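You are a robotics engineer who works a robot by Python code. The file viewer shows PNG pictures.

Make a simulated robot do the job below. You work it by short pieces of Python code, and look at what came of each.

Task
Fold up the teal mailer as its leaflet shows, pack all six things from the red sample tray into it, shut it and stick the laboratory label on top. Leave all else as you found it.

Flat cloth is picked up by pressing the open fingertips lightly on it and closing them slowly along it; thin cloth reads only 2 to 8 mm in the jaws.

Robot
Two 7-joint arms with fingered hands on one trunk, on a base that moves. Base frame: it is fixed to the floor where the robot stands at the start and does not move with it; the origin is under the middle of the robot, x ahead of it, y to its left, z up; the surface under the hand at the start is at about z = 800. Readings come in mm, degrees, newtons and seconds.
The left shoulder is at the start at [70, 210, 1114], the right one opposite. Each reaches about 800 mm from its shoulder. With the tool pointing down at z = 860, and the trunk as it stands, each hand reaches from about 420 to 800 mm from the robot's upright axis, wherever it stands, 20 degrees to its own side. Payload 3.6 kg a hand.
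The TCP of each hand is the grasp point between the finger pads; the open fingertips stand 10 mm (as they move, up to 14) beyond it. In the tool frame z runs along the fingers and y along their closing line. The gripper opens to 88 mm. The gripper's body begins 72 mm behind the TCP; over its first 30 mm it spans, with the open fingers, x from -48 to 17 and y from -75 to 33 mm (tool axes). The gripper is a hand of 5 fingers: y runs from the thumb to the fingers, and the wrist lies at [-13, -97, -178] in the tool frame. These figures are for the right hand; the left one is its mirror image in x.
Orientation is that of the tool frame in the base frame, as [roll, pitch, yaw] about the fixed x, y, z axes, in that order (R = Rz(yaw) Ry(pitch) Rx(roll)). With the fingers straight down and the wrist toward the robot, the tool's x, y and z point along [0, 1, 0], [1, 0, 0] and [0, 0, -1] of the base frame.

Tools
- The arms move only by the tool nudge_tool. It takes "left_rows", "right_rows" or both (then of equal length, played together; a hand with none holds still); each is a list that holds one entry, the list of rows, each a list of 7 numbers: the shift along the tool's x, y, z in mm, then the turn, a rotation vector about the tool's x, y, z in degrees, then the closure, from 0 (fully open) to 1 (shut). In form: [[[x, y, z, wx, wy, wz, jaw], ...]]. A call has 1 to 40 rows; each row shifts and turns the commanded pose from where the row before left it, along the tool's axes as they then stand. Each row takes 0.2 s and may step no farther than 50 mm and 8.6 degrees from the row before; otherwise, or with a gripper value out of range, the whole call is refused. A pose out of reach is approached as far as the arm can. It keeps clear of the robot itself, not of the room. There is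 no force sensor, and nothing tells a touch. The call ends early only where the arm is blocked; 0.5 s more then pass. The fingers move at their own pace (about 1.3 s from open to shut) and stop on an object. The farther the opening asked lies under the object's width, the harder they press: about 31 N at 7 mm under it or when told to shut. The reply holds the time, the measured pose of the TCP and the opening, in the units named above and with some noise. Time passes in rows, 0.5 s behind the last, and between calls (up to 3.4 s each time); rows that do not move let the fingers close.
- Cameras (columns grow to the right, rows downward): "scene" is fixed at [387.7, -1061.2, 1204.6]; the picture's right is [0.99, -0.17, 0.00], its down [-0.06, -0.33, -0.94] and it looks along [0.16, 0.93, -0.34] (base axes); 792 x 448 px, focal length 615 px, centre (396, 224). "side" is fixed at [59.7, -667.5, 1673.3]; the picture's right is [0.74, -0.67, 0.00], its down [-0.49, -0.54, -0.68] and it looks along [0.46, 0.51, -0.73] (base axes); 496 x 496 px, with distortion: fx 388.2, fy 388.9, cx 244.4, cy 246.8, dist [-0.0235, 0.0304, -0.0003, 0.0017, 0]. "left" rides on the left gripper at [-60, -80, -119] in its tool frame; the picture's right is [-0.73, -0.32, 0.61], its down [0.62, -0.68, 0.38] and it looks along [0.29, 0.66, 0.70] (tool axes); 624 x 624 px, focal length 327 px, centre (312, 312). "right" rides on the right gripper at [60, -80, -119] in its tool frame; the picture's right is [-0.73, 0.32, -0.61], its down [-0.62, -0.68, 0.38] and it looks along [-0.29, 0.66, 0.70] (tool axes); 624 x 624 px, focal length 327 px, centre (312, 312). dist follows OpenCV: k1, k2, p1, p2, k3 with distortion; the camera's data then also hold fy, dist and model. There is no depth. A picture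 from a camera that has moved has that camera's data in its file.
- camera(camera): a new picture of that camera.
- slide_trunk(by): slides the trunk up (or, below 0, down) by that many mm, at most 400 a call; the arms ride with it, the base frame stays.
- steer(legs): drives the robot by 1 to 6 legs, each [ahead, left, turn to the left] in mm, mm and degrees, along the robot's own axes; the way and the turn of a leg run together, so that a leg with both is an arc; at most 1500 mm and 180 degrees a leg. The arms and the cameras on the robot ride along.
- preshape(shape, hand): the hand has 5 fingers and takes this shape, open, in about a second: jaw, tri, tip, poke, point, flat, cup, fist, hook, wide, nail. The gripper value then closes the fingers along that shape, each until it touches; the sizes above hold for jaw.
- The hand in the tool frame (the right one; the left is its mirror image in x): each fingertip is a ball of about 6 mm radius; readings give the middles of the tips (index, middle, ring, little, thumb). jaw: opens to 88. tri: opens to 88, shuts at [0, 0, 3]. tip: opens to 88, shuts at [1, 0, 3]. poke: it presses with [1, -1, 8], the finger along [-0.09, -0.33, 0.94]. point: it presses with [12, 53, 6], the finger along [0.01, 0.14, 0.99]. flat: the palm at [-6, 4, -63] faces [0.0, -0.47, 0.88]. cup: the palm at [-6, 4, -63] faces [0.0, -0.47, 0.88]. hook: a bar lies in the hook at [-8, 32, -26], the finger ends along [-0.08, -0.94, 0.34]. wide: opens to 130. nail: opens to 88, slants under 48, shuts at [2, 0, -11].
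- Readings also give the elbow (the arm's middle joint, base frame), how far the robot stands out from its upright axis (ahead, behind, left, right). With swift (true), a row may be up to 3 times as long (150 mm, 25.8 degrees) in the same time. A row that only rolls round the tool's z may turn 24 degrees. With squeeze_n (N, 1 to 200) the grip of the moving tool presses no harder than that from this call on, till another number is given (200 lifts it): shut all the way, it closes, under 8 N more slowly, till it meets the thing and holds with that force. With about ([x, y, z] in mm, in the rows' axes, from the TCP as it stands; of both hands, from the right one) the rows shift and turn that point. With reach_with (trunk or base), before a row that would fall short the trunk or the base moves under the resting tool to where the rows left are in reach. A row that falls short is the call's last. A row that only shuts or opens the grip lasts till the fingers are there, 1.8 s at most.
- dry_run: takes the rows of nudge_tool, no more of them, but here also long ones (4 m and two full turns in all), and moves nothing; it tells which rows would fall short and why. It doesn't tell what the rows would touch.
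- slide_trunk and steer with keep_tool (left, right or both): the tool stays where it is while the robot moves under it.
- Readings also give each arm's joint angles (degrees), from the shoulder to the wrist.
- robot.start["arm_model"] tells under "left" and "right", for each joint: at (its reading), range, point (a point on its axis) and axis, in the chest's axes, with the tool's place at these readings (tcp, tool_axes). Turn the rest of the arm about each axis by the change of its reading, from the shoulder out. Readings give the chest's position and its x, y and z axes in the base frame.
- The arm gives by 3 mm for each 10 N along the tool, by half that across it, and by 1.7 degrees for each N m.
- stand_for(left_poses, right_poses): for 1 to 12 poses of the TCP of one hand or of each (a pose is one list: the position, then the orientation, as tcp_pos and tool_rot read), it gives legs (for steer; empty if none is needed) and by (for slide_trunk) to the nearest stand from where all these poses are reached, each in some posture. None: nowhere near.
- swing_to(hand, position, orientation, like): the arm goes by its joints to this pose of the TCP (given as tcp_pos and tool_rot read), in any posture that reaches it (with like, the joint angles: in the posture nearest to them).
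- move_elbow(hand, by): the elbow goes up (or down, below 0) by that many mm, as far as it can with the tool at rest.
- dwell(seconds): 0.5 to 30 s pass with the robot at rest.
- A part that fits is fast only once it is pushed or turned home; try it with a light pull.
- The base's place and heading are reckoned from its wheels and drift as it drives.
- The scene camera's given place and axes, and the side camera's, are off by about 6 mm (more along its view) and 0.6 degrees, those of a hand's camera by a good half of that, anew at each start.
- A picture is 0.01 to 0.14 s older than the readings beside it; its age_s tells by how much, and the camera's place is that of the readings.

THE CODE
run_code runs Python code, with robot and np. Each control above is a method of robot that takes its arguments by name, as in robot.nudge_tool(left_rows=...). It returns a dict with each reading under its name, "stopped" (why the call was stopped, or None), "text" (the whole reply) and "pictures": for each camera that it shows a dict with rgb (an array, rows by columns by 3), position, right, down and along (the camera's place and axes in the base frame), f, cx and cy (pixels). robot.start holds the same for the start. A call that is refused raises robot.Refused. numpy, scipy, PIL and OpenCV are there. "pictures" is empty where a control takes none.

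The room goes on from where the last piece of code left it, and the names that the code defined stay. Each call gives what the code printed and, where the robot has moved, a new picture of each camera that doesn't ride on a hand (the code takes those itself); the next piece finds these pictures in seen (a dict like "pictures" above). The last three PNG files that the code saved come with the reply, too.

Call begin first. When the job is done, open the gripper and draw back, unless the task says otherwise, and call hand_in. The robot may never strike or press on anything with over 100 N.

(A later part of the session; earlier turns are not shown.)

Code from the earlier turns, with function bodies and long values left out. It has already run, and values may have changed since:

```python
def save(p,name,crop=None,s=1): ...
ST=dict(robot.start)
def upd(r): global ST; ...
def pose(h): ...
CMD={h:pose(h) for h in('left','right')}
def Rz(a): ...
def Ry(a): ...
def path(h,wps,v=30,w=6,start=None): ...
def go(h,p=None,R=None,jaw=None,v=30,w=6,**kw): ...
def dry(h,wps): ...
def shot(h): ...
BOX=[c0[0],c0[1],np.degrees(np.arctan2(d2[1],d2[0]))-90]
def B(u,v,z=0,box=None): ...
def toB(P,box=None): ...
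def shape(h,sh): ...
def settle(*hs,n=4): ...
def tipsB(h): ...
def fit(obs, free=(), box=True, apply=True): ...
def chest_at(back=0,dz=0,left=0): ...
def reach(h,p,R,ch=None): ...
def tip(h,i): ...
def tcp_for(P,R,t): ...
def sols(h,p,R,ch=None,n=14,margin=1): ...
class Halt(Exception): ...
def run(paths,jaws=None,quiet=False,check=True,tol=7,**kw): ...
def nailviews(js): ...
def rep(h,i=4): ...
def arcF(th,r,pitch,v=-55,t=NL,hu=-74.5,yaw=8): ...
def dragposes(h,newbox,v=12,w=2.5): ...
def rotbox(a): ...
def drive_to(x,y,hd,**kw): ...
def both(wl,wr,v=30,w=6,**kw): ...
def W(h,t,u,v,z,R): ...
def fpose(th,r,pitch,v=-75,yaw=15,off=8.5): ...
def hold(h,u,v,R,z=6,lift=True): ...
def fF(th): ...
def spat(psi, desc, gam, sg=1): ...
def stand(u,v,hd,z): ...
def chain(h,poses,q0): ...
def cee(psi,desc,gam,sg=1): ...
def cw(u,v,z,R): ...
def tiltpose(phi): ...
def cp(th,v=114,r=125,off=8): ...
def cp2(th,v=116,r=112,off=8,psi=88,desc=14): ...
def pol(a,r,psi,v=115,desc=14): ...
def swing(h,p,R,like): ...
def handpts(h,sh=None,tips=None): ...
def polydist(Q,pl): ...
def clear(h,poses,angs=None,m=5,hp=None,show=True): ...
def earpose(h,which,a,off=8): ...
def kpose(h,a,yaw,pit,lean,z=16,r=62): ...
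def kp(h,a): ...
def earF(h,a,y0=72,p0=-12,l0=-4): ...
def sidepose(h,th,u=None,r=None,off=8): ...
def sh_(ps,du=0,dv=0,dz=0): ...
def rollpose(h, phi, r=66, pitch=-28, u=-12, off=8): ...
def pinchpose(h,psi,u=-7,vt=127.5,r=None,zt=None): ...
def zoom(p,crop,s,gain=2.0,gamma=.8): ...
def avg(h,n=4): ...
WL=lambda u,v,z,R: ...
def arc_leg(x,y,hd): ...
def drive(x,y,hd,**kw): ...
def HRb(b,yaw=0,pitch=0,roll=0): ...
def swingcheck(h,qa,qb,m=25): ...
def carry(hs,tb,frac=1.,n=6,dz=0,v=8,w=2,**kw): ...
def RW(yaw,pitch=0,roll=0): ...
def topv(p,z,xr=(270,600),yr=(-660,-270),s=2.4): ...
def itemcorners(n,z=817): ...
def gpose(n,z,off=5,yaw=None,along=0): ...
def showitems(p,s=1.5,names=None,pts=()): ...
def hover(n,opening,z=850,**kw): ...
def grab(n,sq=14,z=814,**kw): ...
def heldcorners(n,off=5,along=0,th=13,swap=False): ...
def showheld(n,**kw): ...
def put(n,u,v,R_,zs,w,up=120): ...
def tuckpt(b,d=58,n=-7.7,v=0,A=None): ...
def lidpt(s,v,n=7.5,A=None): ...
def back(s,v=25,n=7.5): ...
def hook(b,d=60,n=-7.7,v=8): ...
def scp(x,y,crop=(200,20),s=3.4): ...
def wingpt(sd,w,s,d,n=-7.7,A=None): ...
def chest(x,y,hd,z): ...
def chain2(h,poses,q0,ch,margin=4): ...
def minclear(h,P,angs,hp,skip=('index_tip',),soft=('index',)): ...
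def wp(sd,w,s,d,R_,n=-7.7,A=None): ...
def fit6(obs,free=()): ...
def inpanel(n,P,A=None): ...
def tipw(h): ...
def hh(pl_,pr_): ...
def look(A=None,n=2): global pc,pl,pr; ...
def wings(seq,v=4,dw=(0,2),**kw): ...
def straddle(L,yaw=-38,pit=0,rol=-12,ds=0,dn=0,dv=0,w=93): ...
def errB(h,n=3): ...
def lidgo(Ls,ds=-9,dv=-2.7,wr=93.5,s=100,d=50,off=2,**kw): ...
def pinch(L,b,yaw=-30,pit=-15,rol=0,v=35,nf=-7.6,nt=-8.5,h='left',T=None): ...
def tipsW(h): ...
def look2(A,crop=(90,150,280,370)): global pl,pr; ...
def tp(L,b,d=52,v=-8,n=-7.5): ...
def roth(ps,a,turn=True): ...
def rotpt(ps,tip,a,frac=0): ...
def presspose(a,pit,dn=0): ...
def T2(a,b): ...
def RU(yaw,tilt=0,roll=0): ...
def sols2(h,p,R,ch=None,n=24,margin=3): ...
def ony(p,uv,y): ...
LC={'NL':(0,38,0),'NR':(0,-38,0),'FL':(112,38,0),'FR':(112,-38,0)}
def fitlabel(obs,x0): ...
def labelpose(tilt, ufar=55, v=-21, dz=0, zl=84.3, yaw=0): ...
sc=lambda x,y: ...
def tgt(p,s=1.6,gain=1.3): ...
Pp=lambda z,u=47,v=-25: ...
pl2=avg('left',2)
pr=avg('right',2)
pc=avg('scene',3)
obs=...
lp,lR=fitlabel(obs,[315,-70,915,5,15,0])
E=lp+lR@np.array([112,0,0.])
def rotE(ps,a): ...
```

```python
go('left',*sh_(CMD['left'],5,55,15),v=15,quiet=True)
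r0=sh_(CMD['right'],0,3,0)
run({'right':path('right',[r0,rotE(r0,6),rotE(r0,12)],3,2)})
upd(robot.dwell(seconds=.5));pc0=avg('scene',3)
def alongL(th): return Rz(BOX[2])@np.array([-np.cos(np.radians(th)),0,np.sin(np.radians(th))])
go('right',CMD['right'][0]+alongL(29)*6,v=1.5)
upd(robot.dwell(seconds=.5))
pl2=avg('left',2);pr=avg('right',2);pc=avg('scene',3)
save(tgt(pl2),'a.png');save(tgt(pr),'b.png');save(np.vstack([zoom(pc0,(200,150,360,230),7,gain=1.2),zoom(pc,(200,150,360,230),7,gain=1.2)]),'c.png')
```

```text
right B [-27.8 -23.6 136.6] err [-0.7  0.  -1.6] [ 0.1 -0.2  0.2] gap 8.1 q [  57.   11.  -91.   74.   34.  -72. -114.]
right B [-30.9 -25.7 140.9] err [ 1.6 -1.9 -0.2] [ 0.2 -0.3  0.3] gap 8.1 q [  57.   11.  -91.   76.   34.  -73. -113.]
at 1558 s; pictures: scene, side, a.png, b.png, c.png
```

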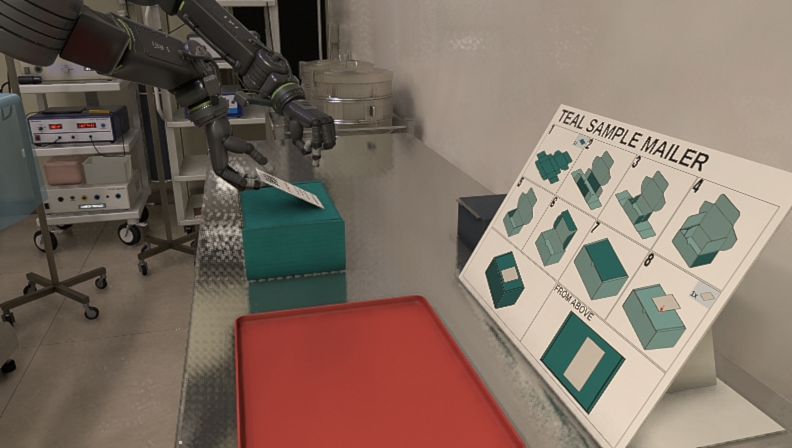

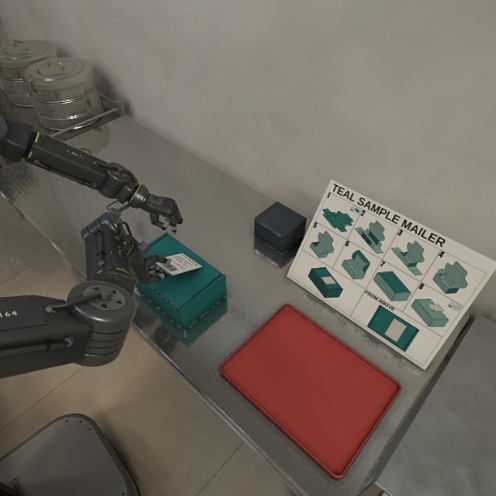

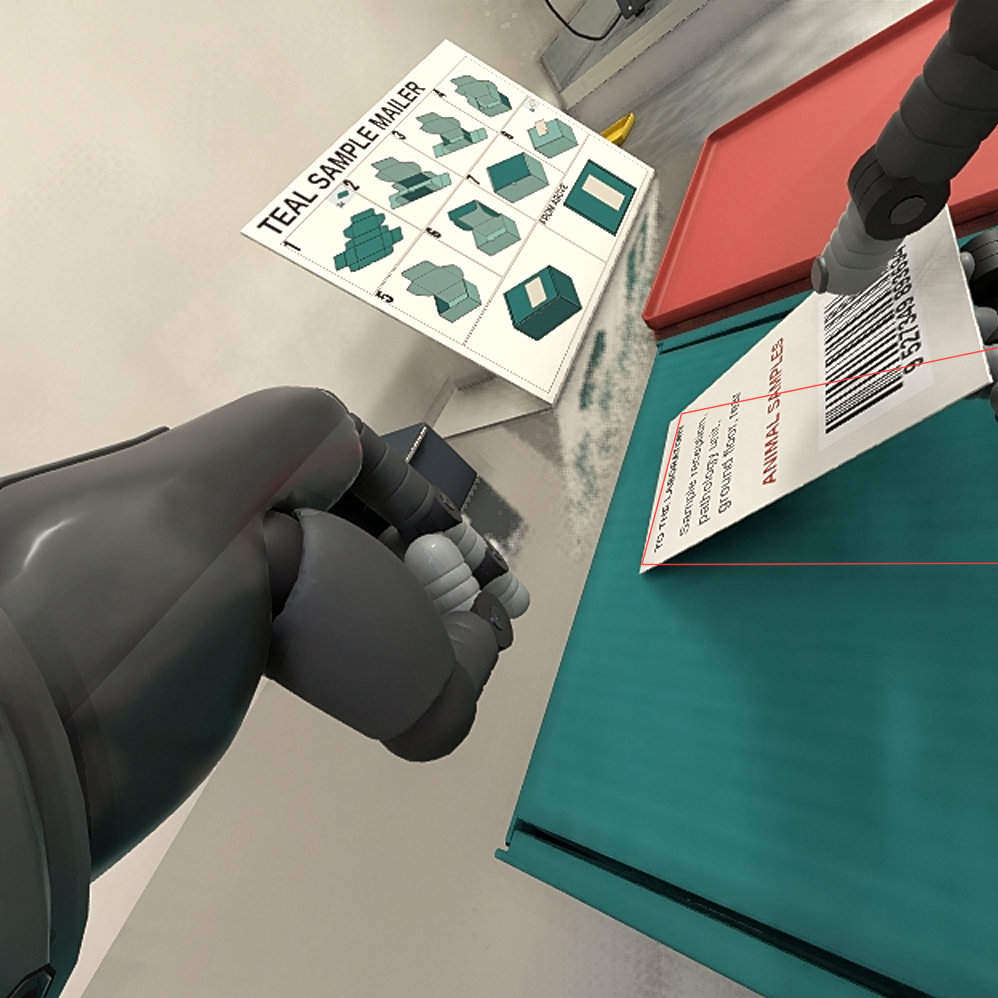

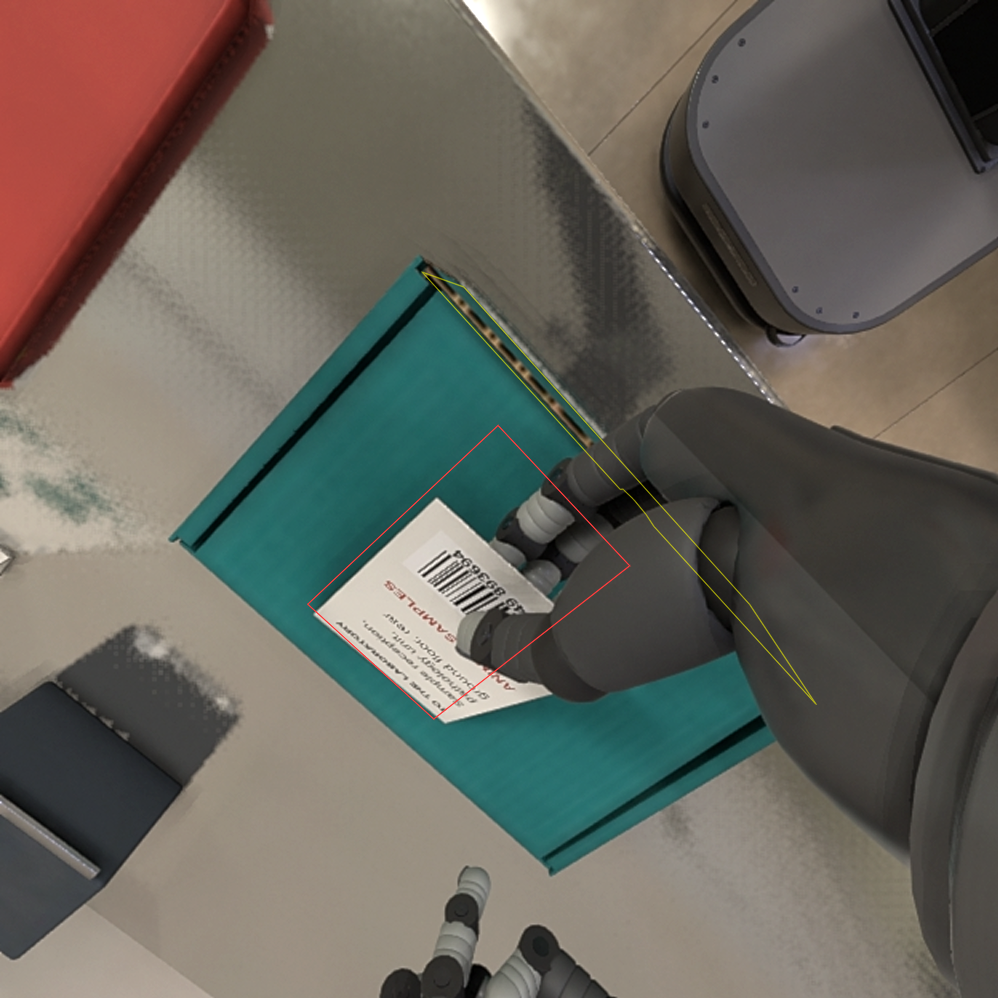

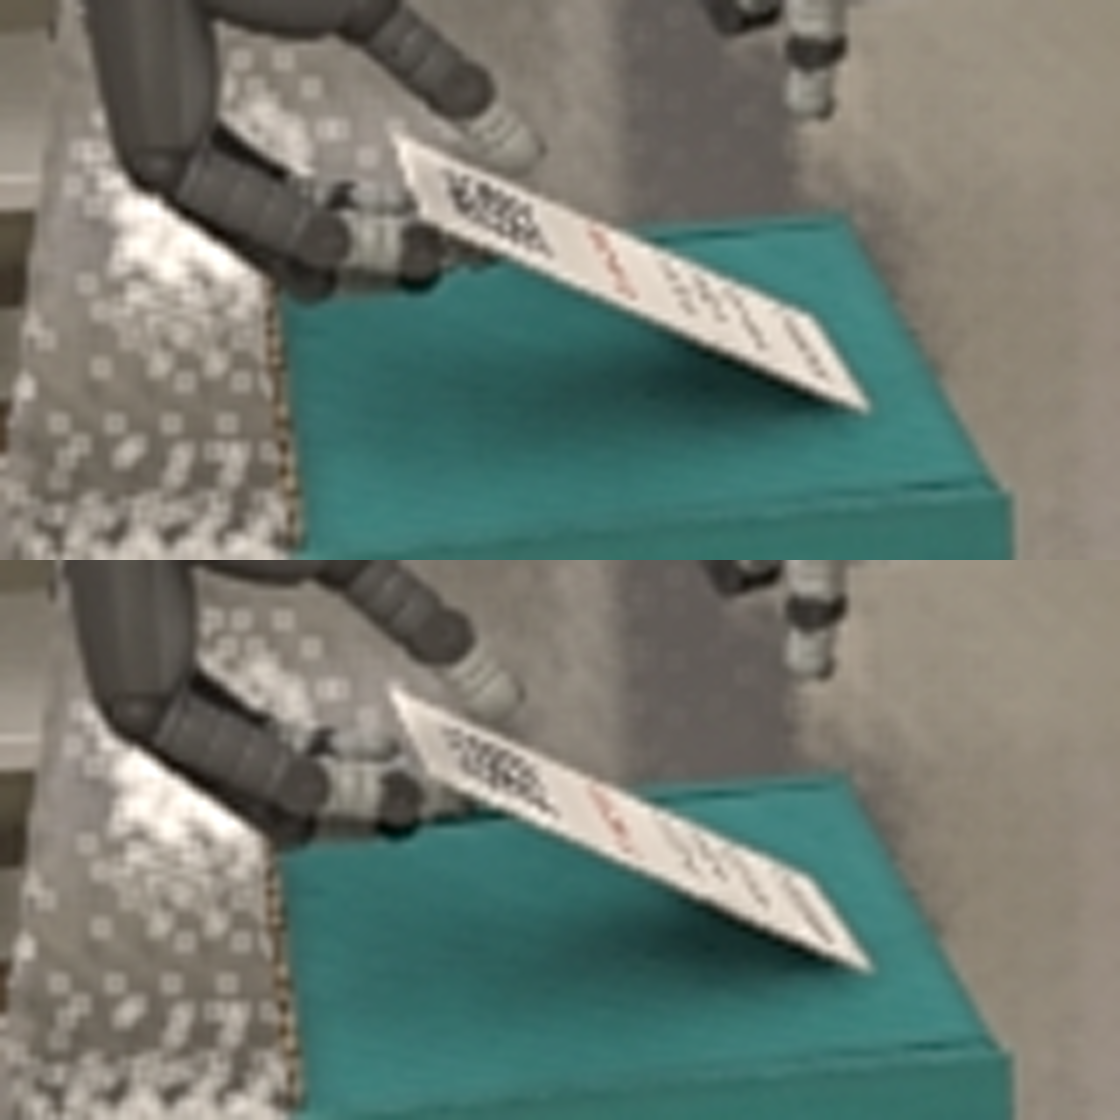

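```python
go('right',CMD['right'][0]+alongL(29)*8,v=1.5,quiet=True)
upd(robot.dwell(seconds=.5))
pl2=avg('left',2);pr=avg('right',2);pc=avg('scene',3)
save(zoom(pl2,(474,80,624,280),5,gain=1.6),'a.png');save(tgt(pr),'b.png');save(zoom(pc,(200,150,360,230),7,gain=1.2),'c.png')
print(tipsB('right'),np.linalg.norm((tipsW('right')-E)@np.c_[Rz(BOX[2])[:,0],[0,0,1]],axis=1))
```

```text
[[-40.2 -32.1 134.1]
 [-42.1 -17.2 133.3]
 [-45.4  -3.8 132.5]
 [-56.6   8.3 134. ]
 [-30.6 -23.3 153.1]] [105.9 107.3 109.9 120.7 108. ]
at 1560 s; pictures: scene, side, a.png, b.png, c.png
```

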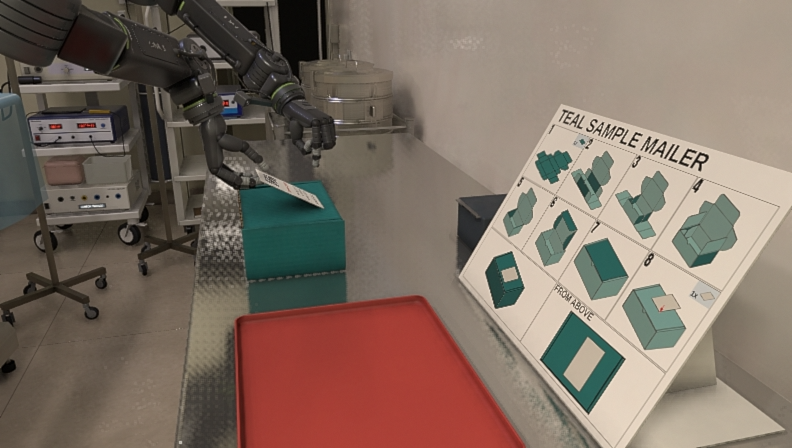

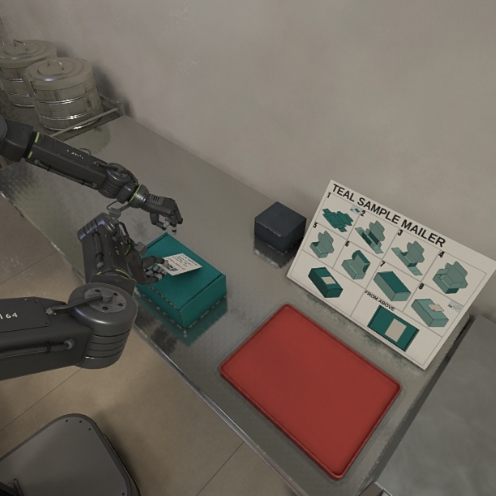

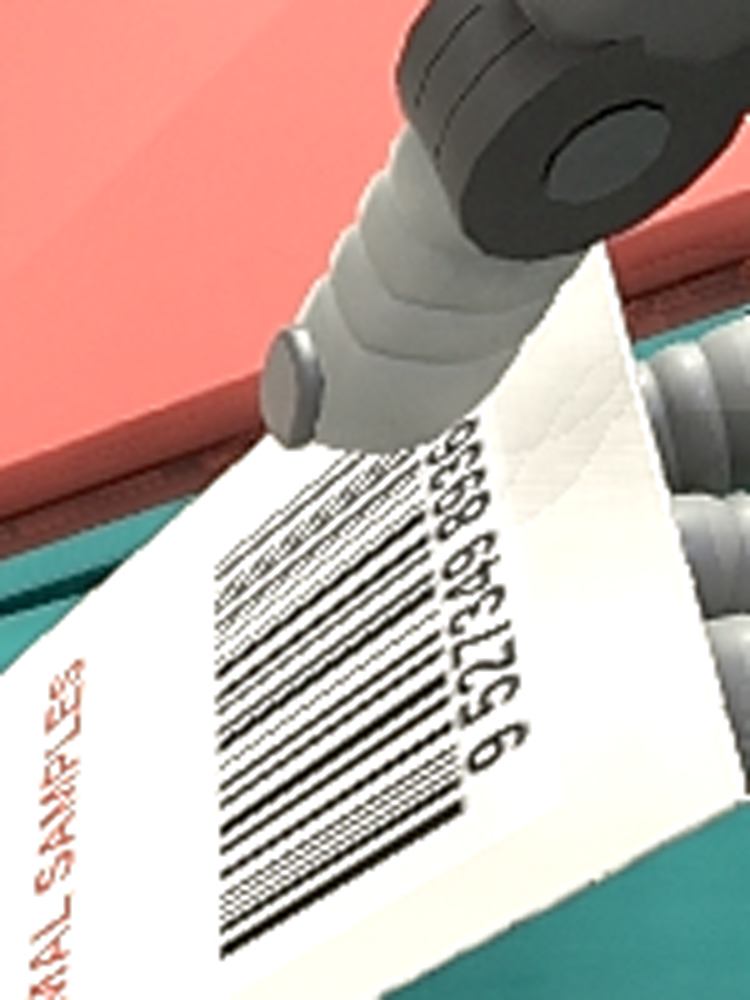

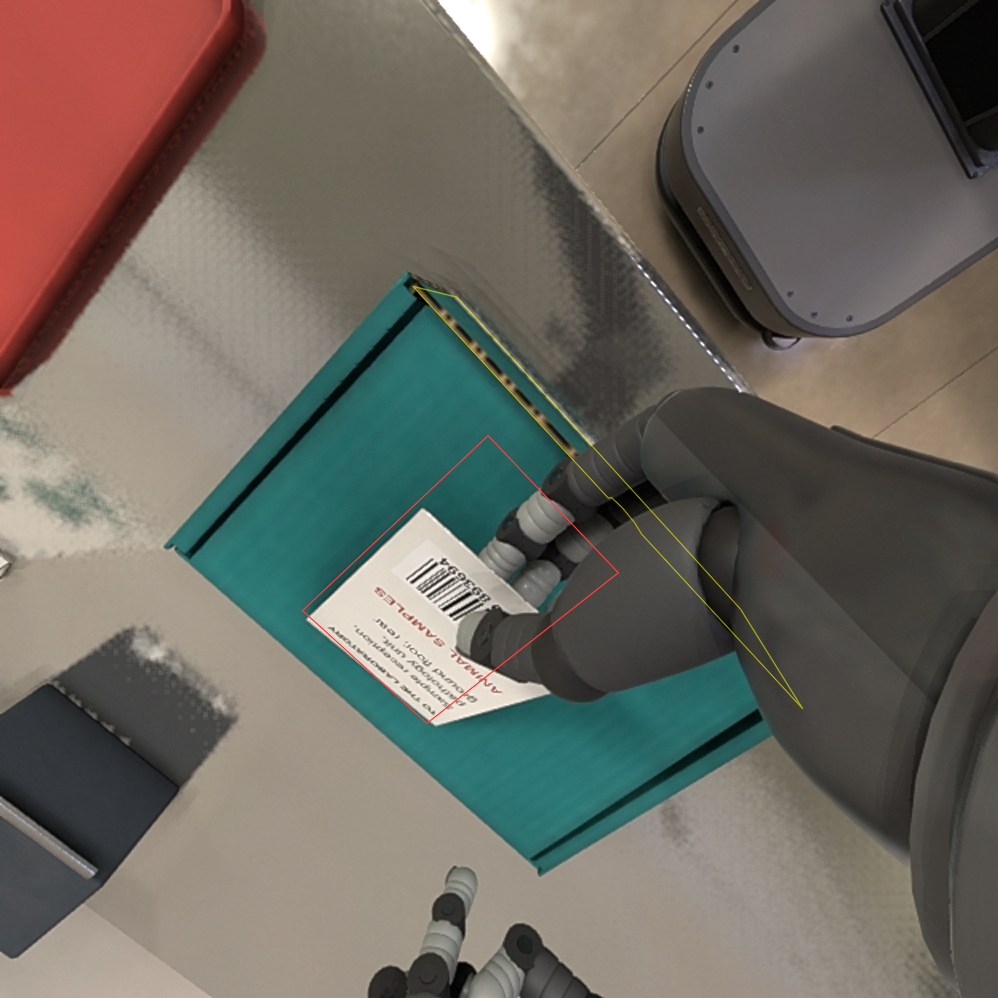

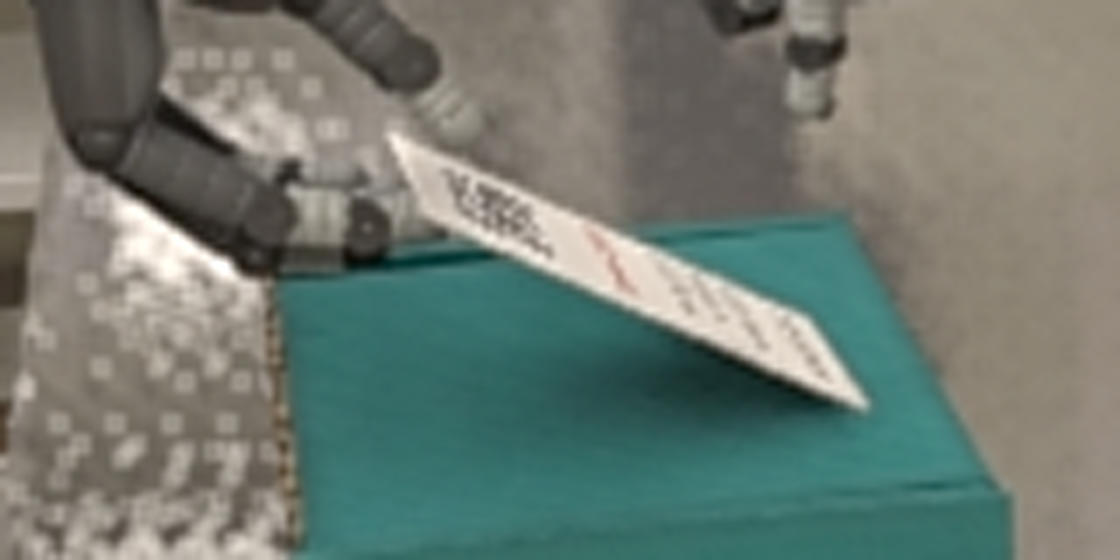

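```python
print(E, LC)
print(tipsB('right'), tipsB('left'))
```

```text
[422.2 -59.  886.5] {'NL': (0, 38, 0), 'NR': (0, -38, 0), 'FL': (112, 38, 0), 'FR': (112, -38, 0)}
[[-40.2 -32.1 134.1]
 [-42.1 -17.2 133.3]
 [-45.4  -3.8 132.5]
 [-56.6   8.3 134. ]
 [-30.6 -23.3 153.1]] [[ 61.4  58.7 134.5]
 [ 62.6  78.1 173.5]
 [ 70.7  90.2 177.4]
 [ 77.1  99.4 181.7]
 [ 53.3  69.  168.8]]
at 1560 s; pictures: none, as the robot has not moved
```

```python
pl=avg('left',3);pr=avg('right',3);pc=avg('scene',3)
save(tgt(pl),'a.png');save(tgt(pr),'b.png');save(zoom(pc,(200,130,360,230),7,gain=1.2),'c.png')
print(CMD['right'][0],toB(CMD['right'][0]),CMD['right'][1].round(2))
print(toB(E))
```

```text
[329.4 -73.5 945. ] [-39.3 -23.7 145. ] [[ 0.1 -0.5  0.9]
 [-1.  -0.2  0. ]
 [ 0.1 -0.8 -0.5]]
[ 54.4 -17.1  86.5]
at 1560 s; pictures: a.png, b.png, c.png
```

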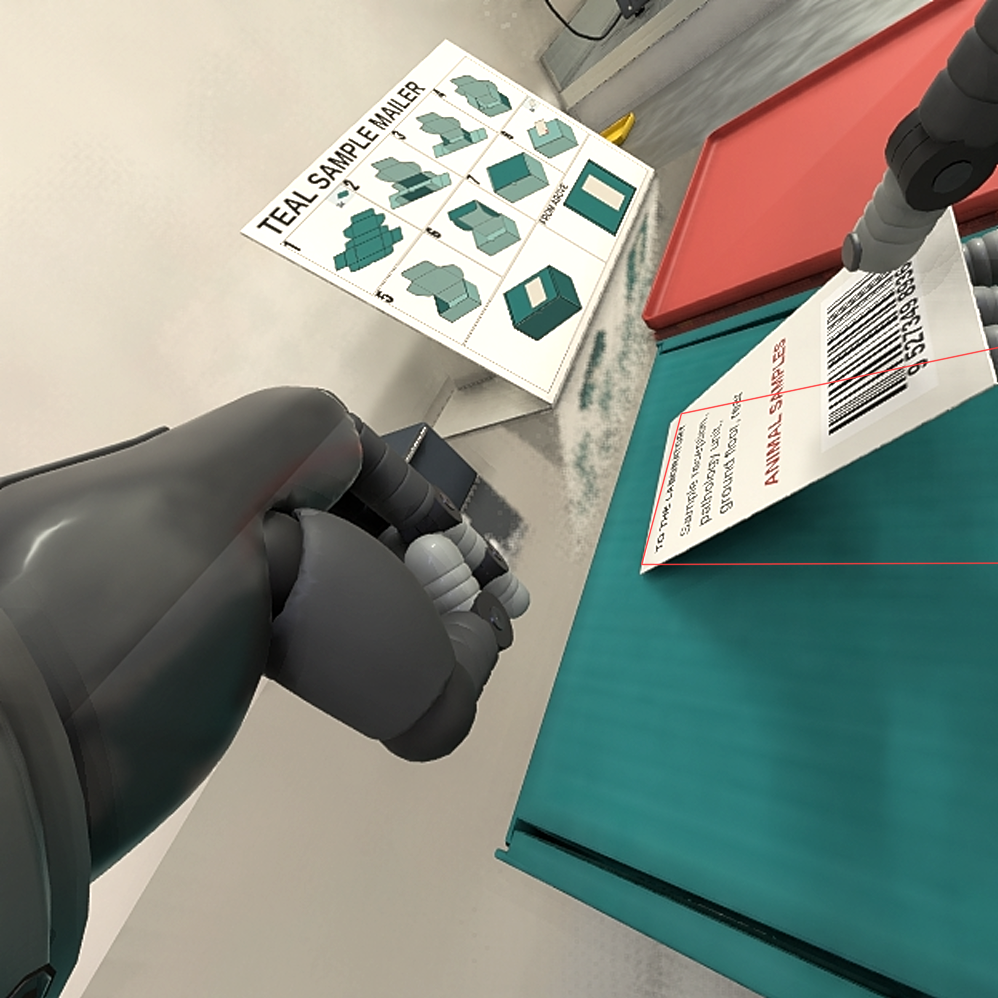

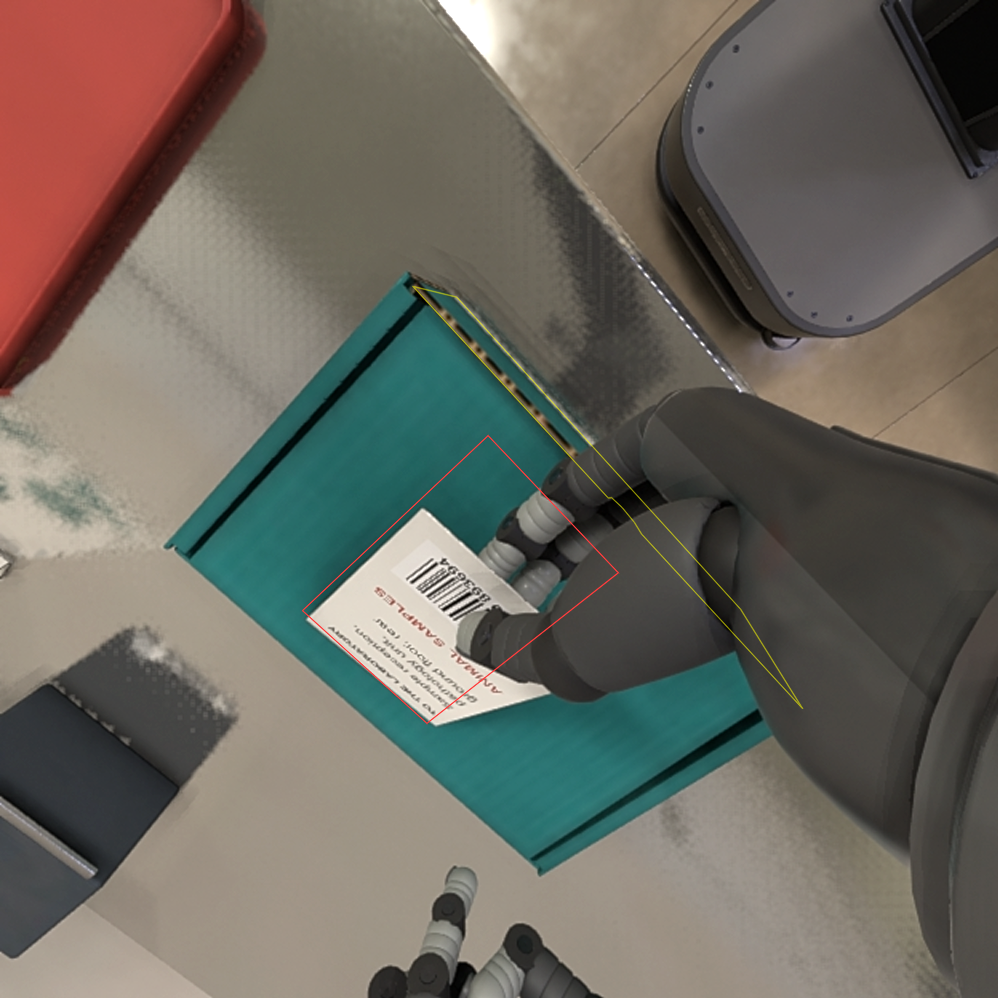

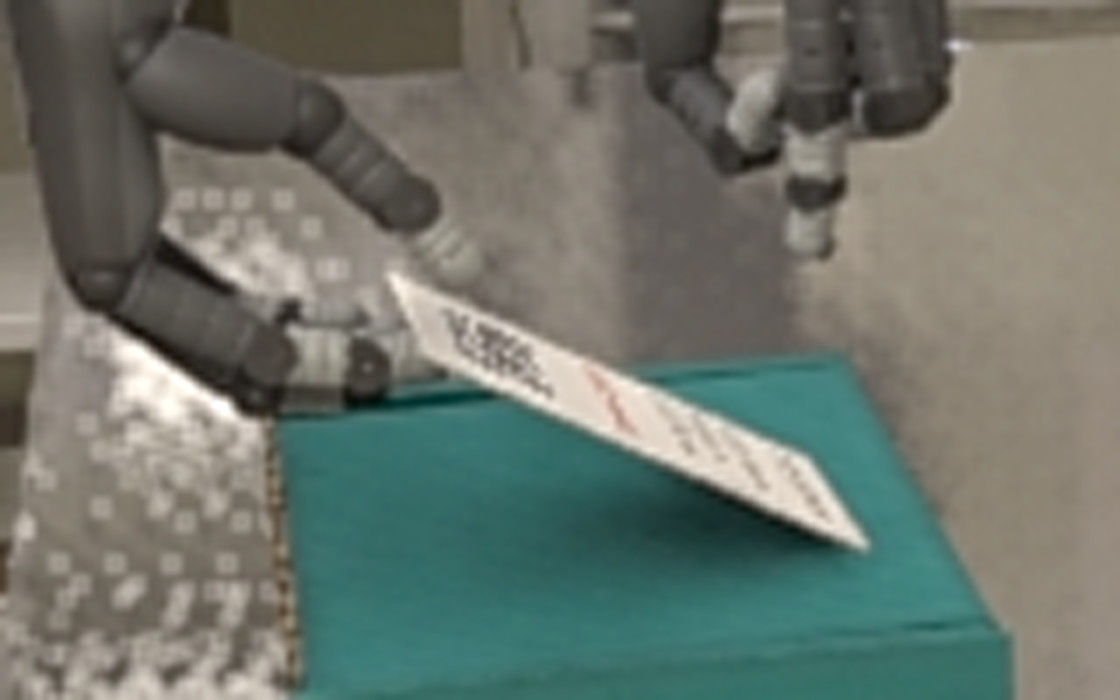

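```python
p,R=CMD['right']
go('right',p+alongL(29)*4,R,v=1)
upd(robot.dwell(seconds=.5))
print(tipsB('right'))
pl=avg('left',3);pr=avg('right',3);pc=avg('scene',3)
save(tgt(pl),'a.png');save(zoom(pr,(240,300,400,460),6,gain=1.2),'b.png');save(zoom(pc,(200,130,360,230),7,gain=1.2),'c.png')
```

```text
right B [-41.3 -25.9 146.4] err [ 1.7 -2.1 -0.5] [ 0.2 -0.2  0.3] gap 8.1 q [  59.   13.  -94.   80.   36.  -74. -110.]
[[-42.5 -33.2 135. ]
 [-44.5 -18.3 134.2]
 [-47.8  -4.9 133.4]
 [-59.    7.1 134.9]
 [-32.9 -24.3 154. ]]
at 1562 s; pictures: scene, side, a.png, b.png, c.png
```

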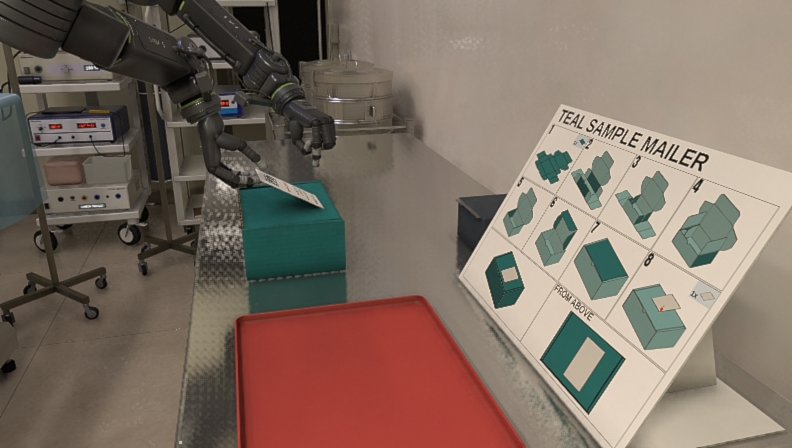

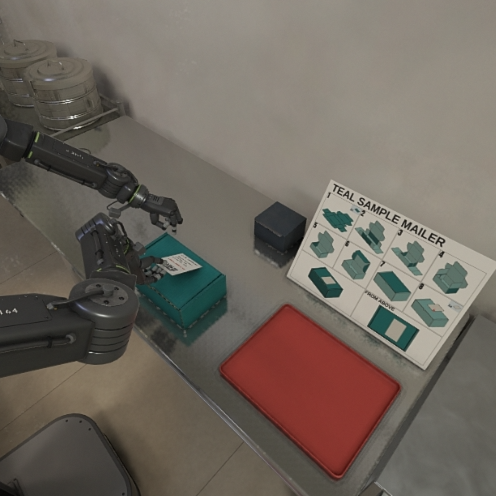

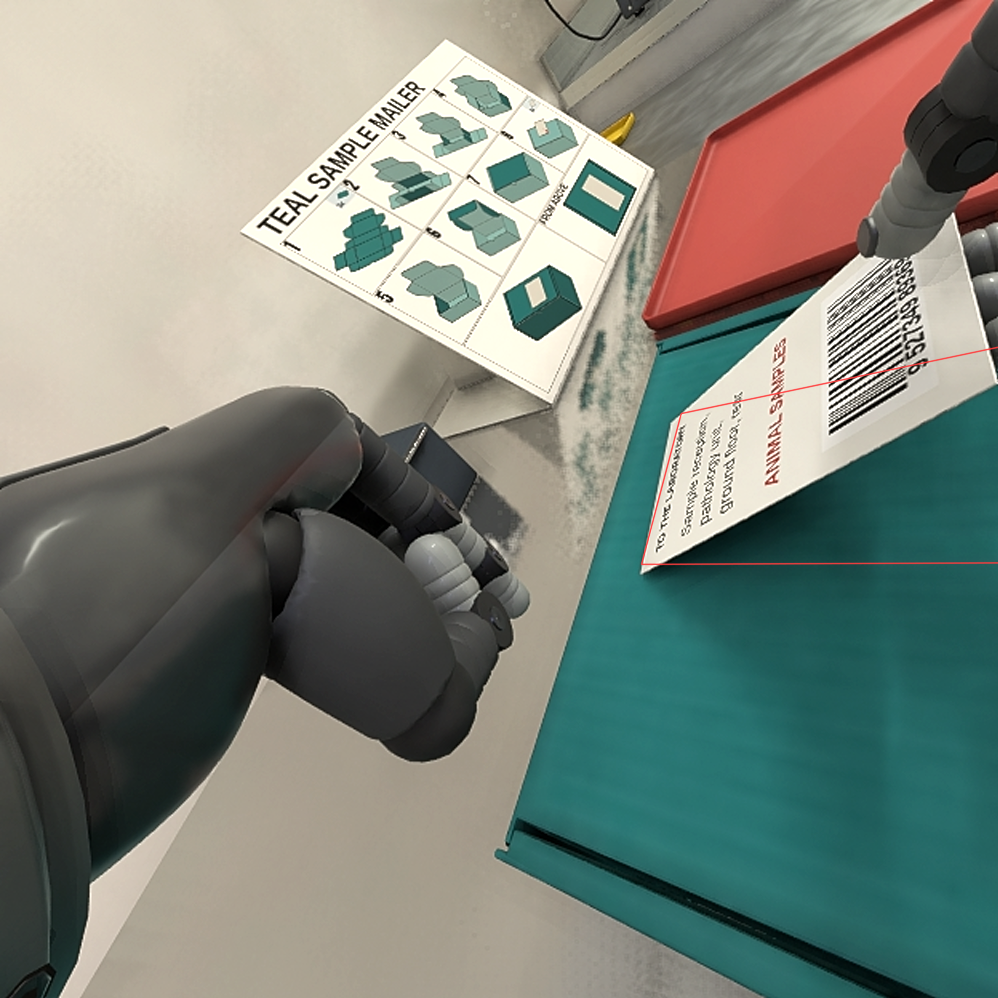

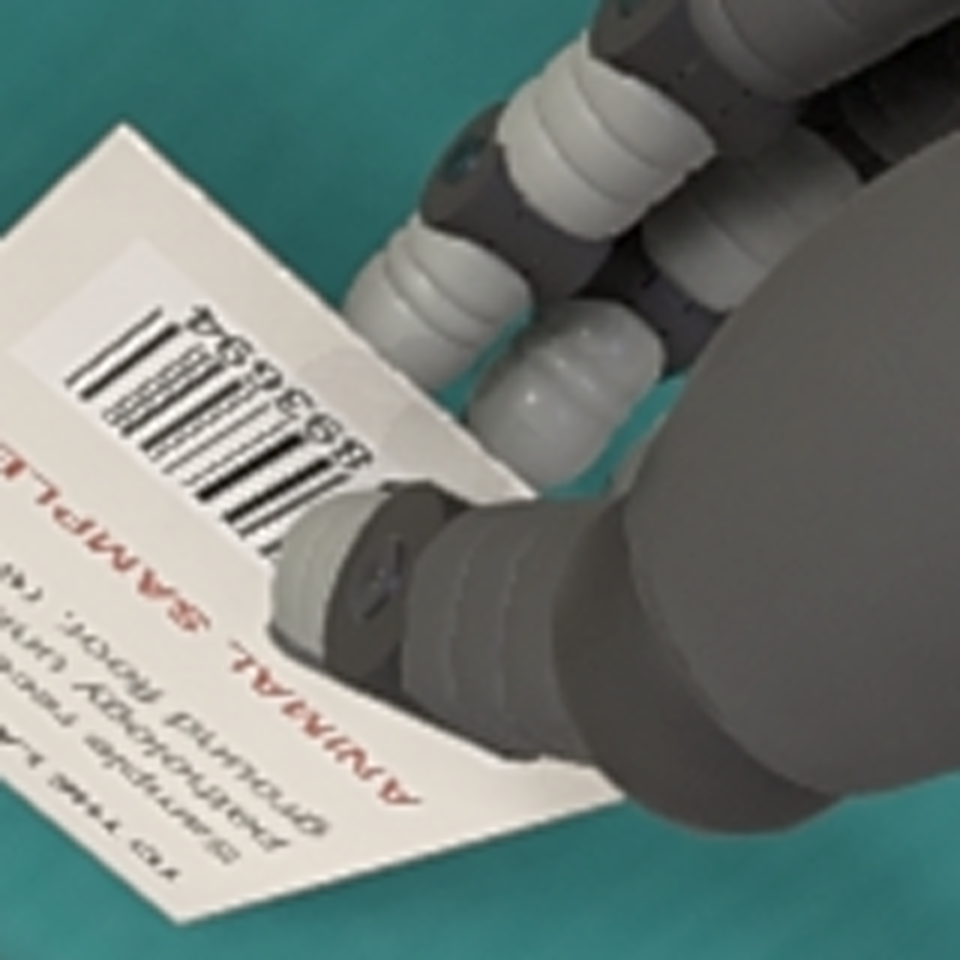

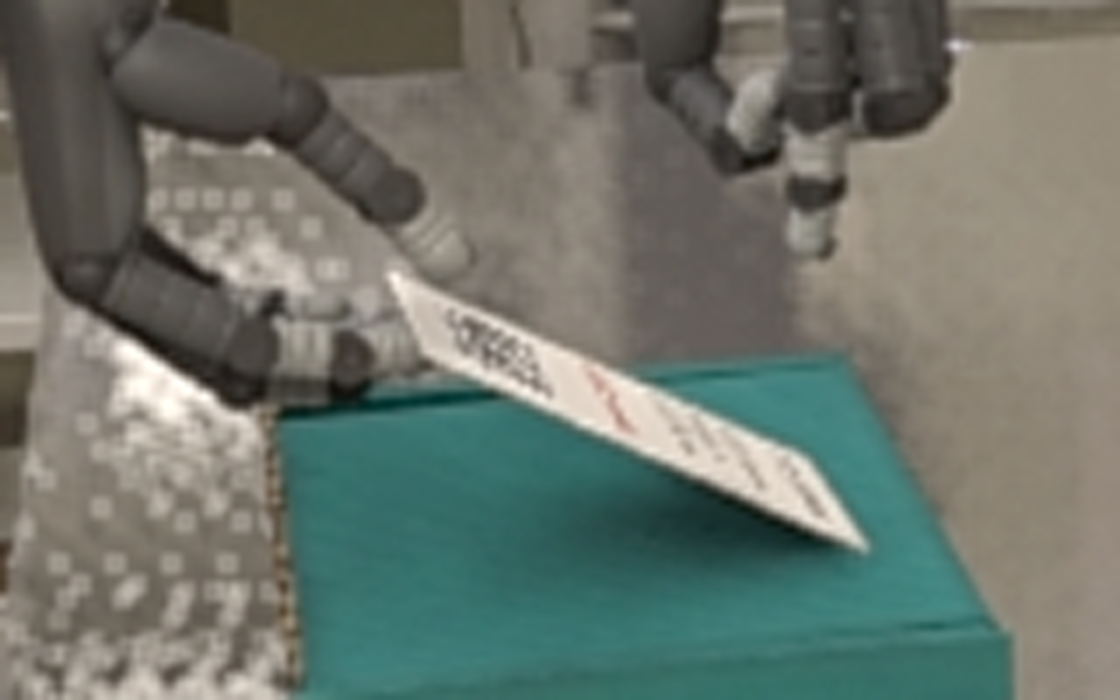

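```python
settle('right',n=2)
p,R=CMD['right']
go('right',p+alongL(29)*2.5,R,v=1)
upd(robot.dwell(seconds=.5))
def rad():
    t=tipsB('right')[:3];e=toB(E);d=t-e
    r=np.hypot(d[:,0],d[:,2]);a=np.degrees(np.arctan2(d[:,2],-d[:,0]));print('r',r.round(1),'ang',a.round(1))
print(tipsB('right'));rad()
pl=avg('left',3);pr=avg('right',3);pc=avg('scene',3)
save(tgt(pl),'a.png');save(zoom(pr,(240,300,400,460),6,gain=1.2),'b.png');save(zoom(pc,(200,130,360,230),7,gain=1.2),'c.png')
p,R=CMD['right'];t0=p+R@np.array(ST['right_fingertips'][0])
def arc(a):
    t=rotE((t0,R),a)[0];return (p+t-t0,R)
for a in (-10,-15,-18,-20,-22):
    print(a,toB(arc(a)[0]+t0-p));clear('right',[arc(a)],m=8)
dry('right',[arc(a) for a in (-5,-10,-15,-20)])
```

```text
right B [-43.8 -25.3 145.6] err [-0.3  0.6 -1.9] [ 0.   0.1 -0.1] gap 8.1 q [  59.   13.  -94.   81.   36.  -74. -109.]
[[-44.6 -32.6 134.6]
 [-46.6 -17.7 133.7]
 [-49.8  -4.3 132.9]
 [-61.    7.7 134.5]
 [-35.1 -23.8 153.6]]
r [110.1 111.5 114.1] ang [25.9 25.1 24. ]
-10 [-51.8 -33.1 118.3]
right 1 poses; 
-15 [-54.1 -33.1 109. ]
right 1 poses; 
-18 [-55.2 -33.1 103.2]
right 1 poses; ring/F:5.2@0, middle/F:6.5@0, ring/Lid:7.2@0, ring/Tuck:7.2@0
-20 [-55.7 -33.1  99.4]
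right 1 poses; ring/F:1.8@0, middle/F:2.7@0, ring/Lid:4.0@0, ring/Tuck:4.0@0, index/F:4.3@0, middle/Lid:4.5@0, middle/Tuck:4.5@0, index/Lid:5.6@0, index/Tuck:5.6@0, little/F:7.7@0
-22 [-56.1 -33.1  95.6]
right 1 poses; ring/F:-1.3@0, middle/F:-1.2@0, index/F:0.5@0, ring/Lid:0.5@0, ring/Tuck:0.5@0, middle/Lid:1.0@0, middle/Tuck:1.0@0, index/Lid:1.8@0, index/Tuck:1.8@0, little/F:4.1@0, ring_tip/Lid:4.5@0, middle_tip/Lid:5.2@0, little_tip/F:5.4@0, index_tip/Lid:6.1@0, little/Lid:6.3@0, little/Tuck:6.3@0, little_tip/Lid:6.4@0, little_tip/Tuck:6.4@0, ring_tip/Tuck:7.8@0
every row is in reach
right fingertips at the last pose, as now bent (base frame): [[312.0, -83.0, 901.0], [310.0, -69.0, 899.0], [305.0, -55.0, 898.0], [293.0, -44.0, 900.0], [321.0, -74.0, 919.0]]
at 1564 s; pictures: scene, side, a.png, b.png, c.png
```

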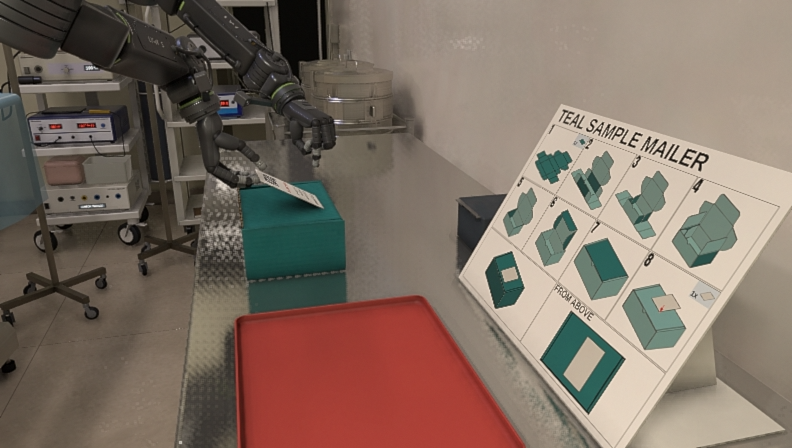

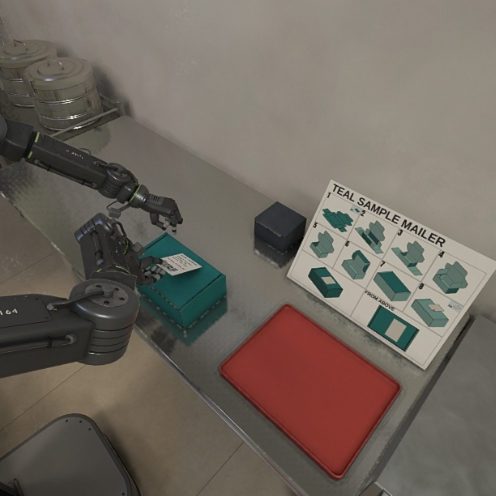

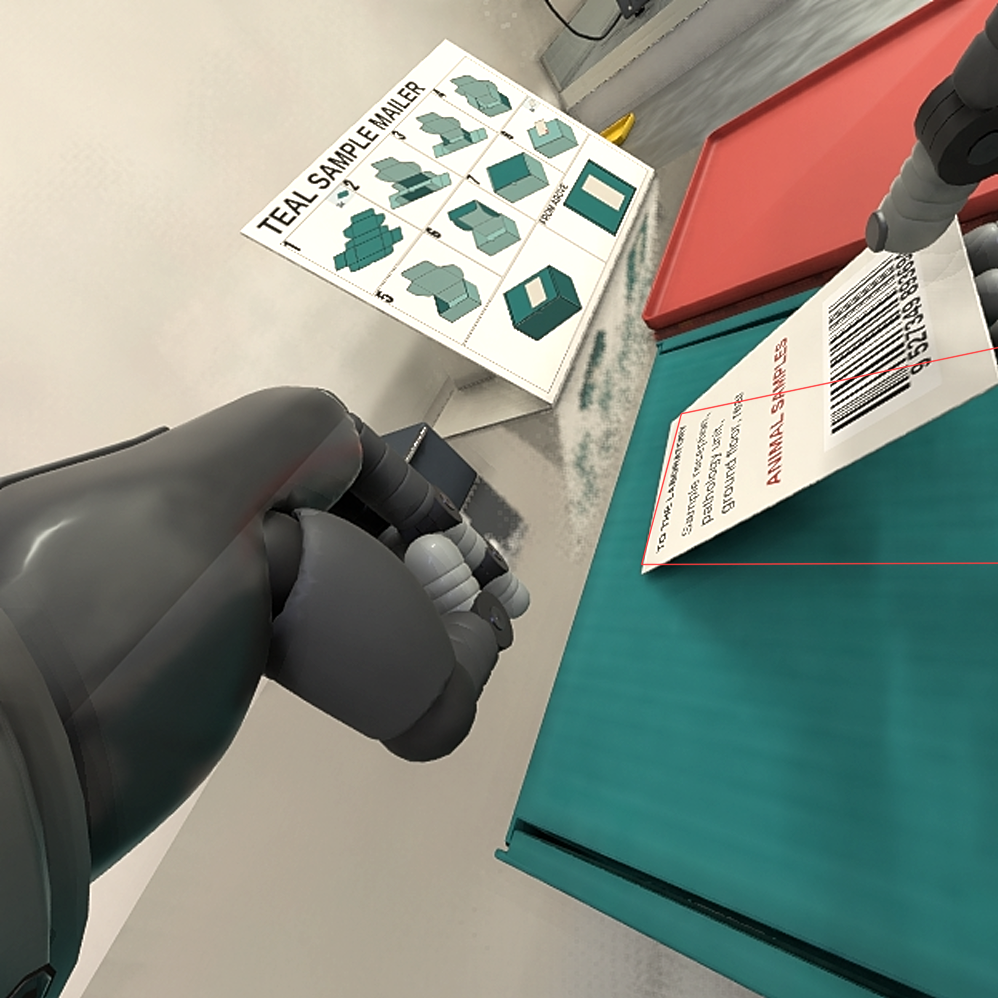

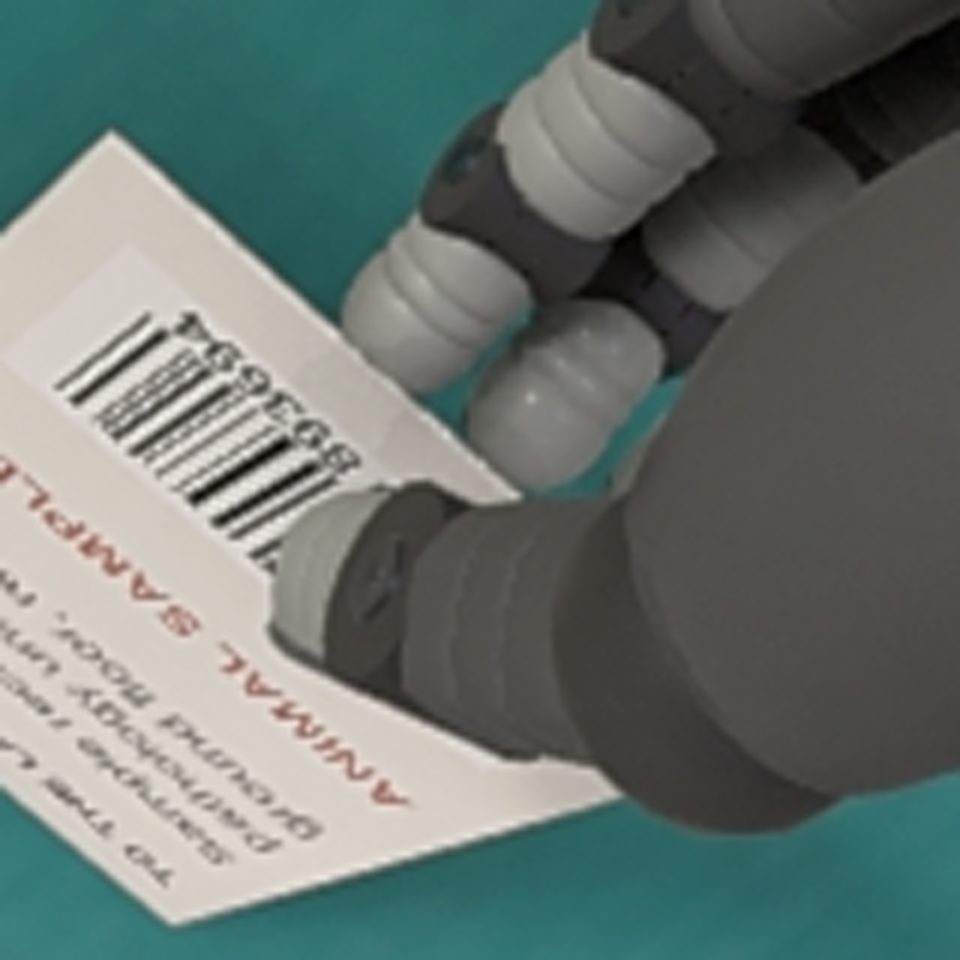

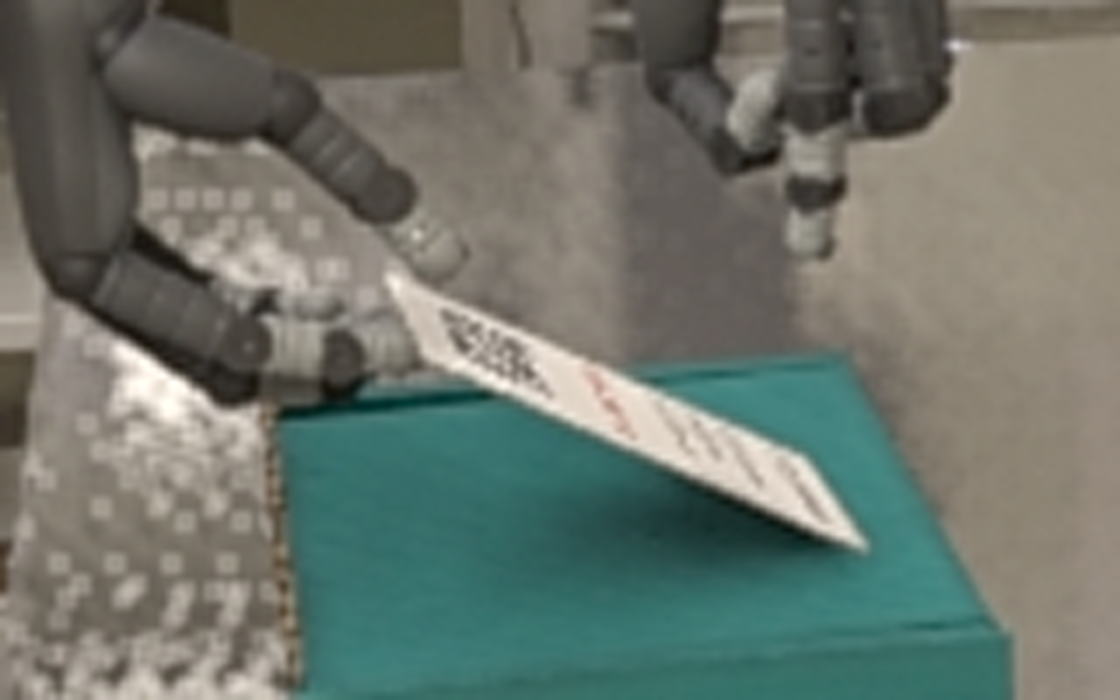

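```python
settle('right',n=2)
def arcto(ang,r,n=10):
    p,R=CMD['right'];tl=np.array(ST['right_fingertips'][0]);t=toB(p+R@tl);e=toB(E);d=t-e
    r0=np.hypot(d[0],d[2]);a0=np.degrees(np.arctan2(d[2],-d[0]))
    out=[]
    for s in np.linspace(0,1,n+1)[1:]:
        a=np.radians(a0+(ang-a0)*s);rr=r0+(r-r0)*s
        out.append((B(e[0]-rr*np.cos(a),t[1],e[2]+rr*np.sin(a))-R@tl,R))
    return out
run({'right':arcto(19,112,12)})
upd(robot.dwell(seconds=.5))
print(tipsB('right'));rad()
pl=avg('left',3);pr=avg('right',3);pc=avg('scene',3)
save(tgt(pl),'a.png');save(zoom(pr,(240,300,400,460),6,gain=1.2),'b.png');save(zoom(pc,(200,130,360,230),7,gain=1.2),'c.png')
```

```text
right B [-50.1 -24.7 136.7] err [0.3 0.7 2.6] [ 0.  -0.1 -0.2] gap 8.1 q [  58.   13.  -95.   81.   35.  -74. -108.]
[[-52.3 -31.6 125.2]
 [-54.2 -16.8 124.4]
 [-57.4  -3.4 123.6]
 [-68.6   8.7 125.1]
 [-42.7 -22.8 144.2]]
r [113.5 115.  117.8] ang [20.  19.2 18.3]
at 1568 s; pictures: scene, side, a.png, b.png, c.png
```

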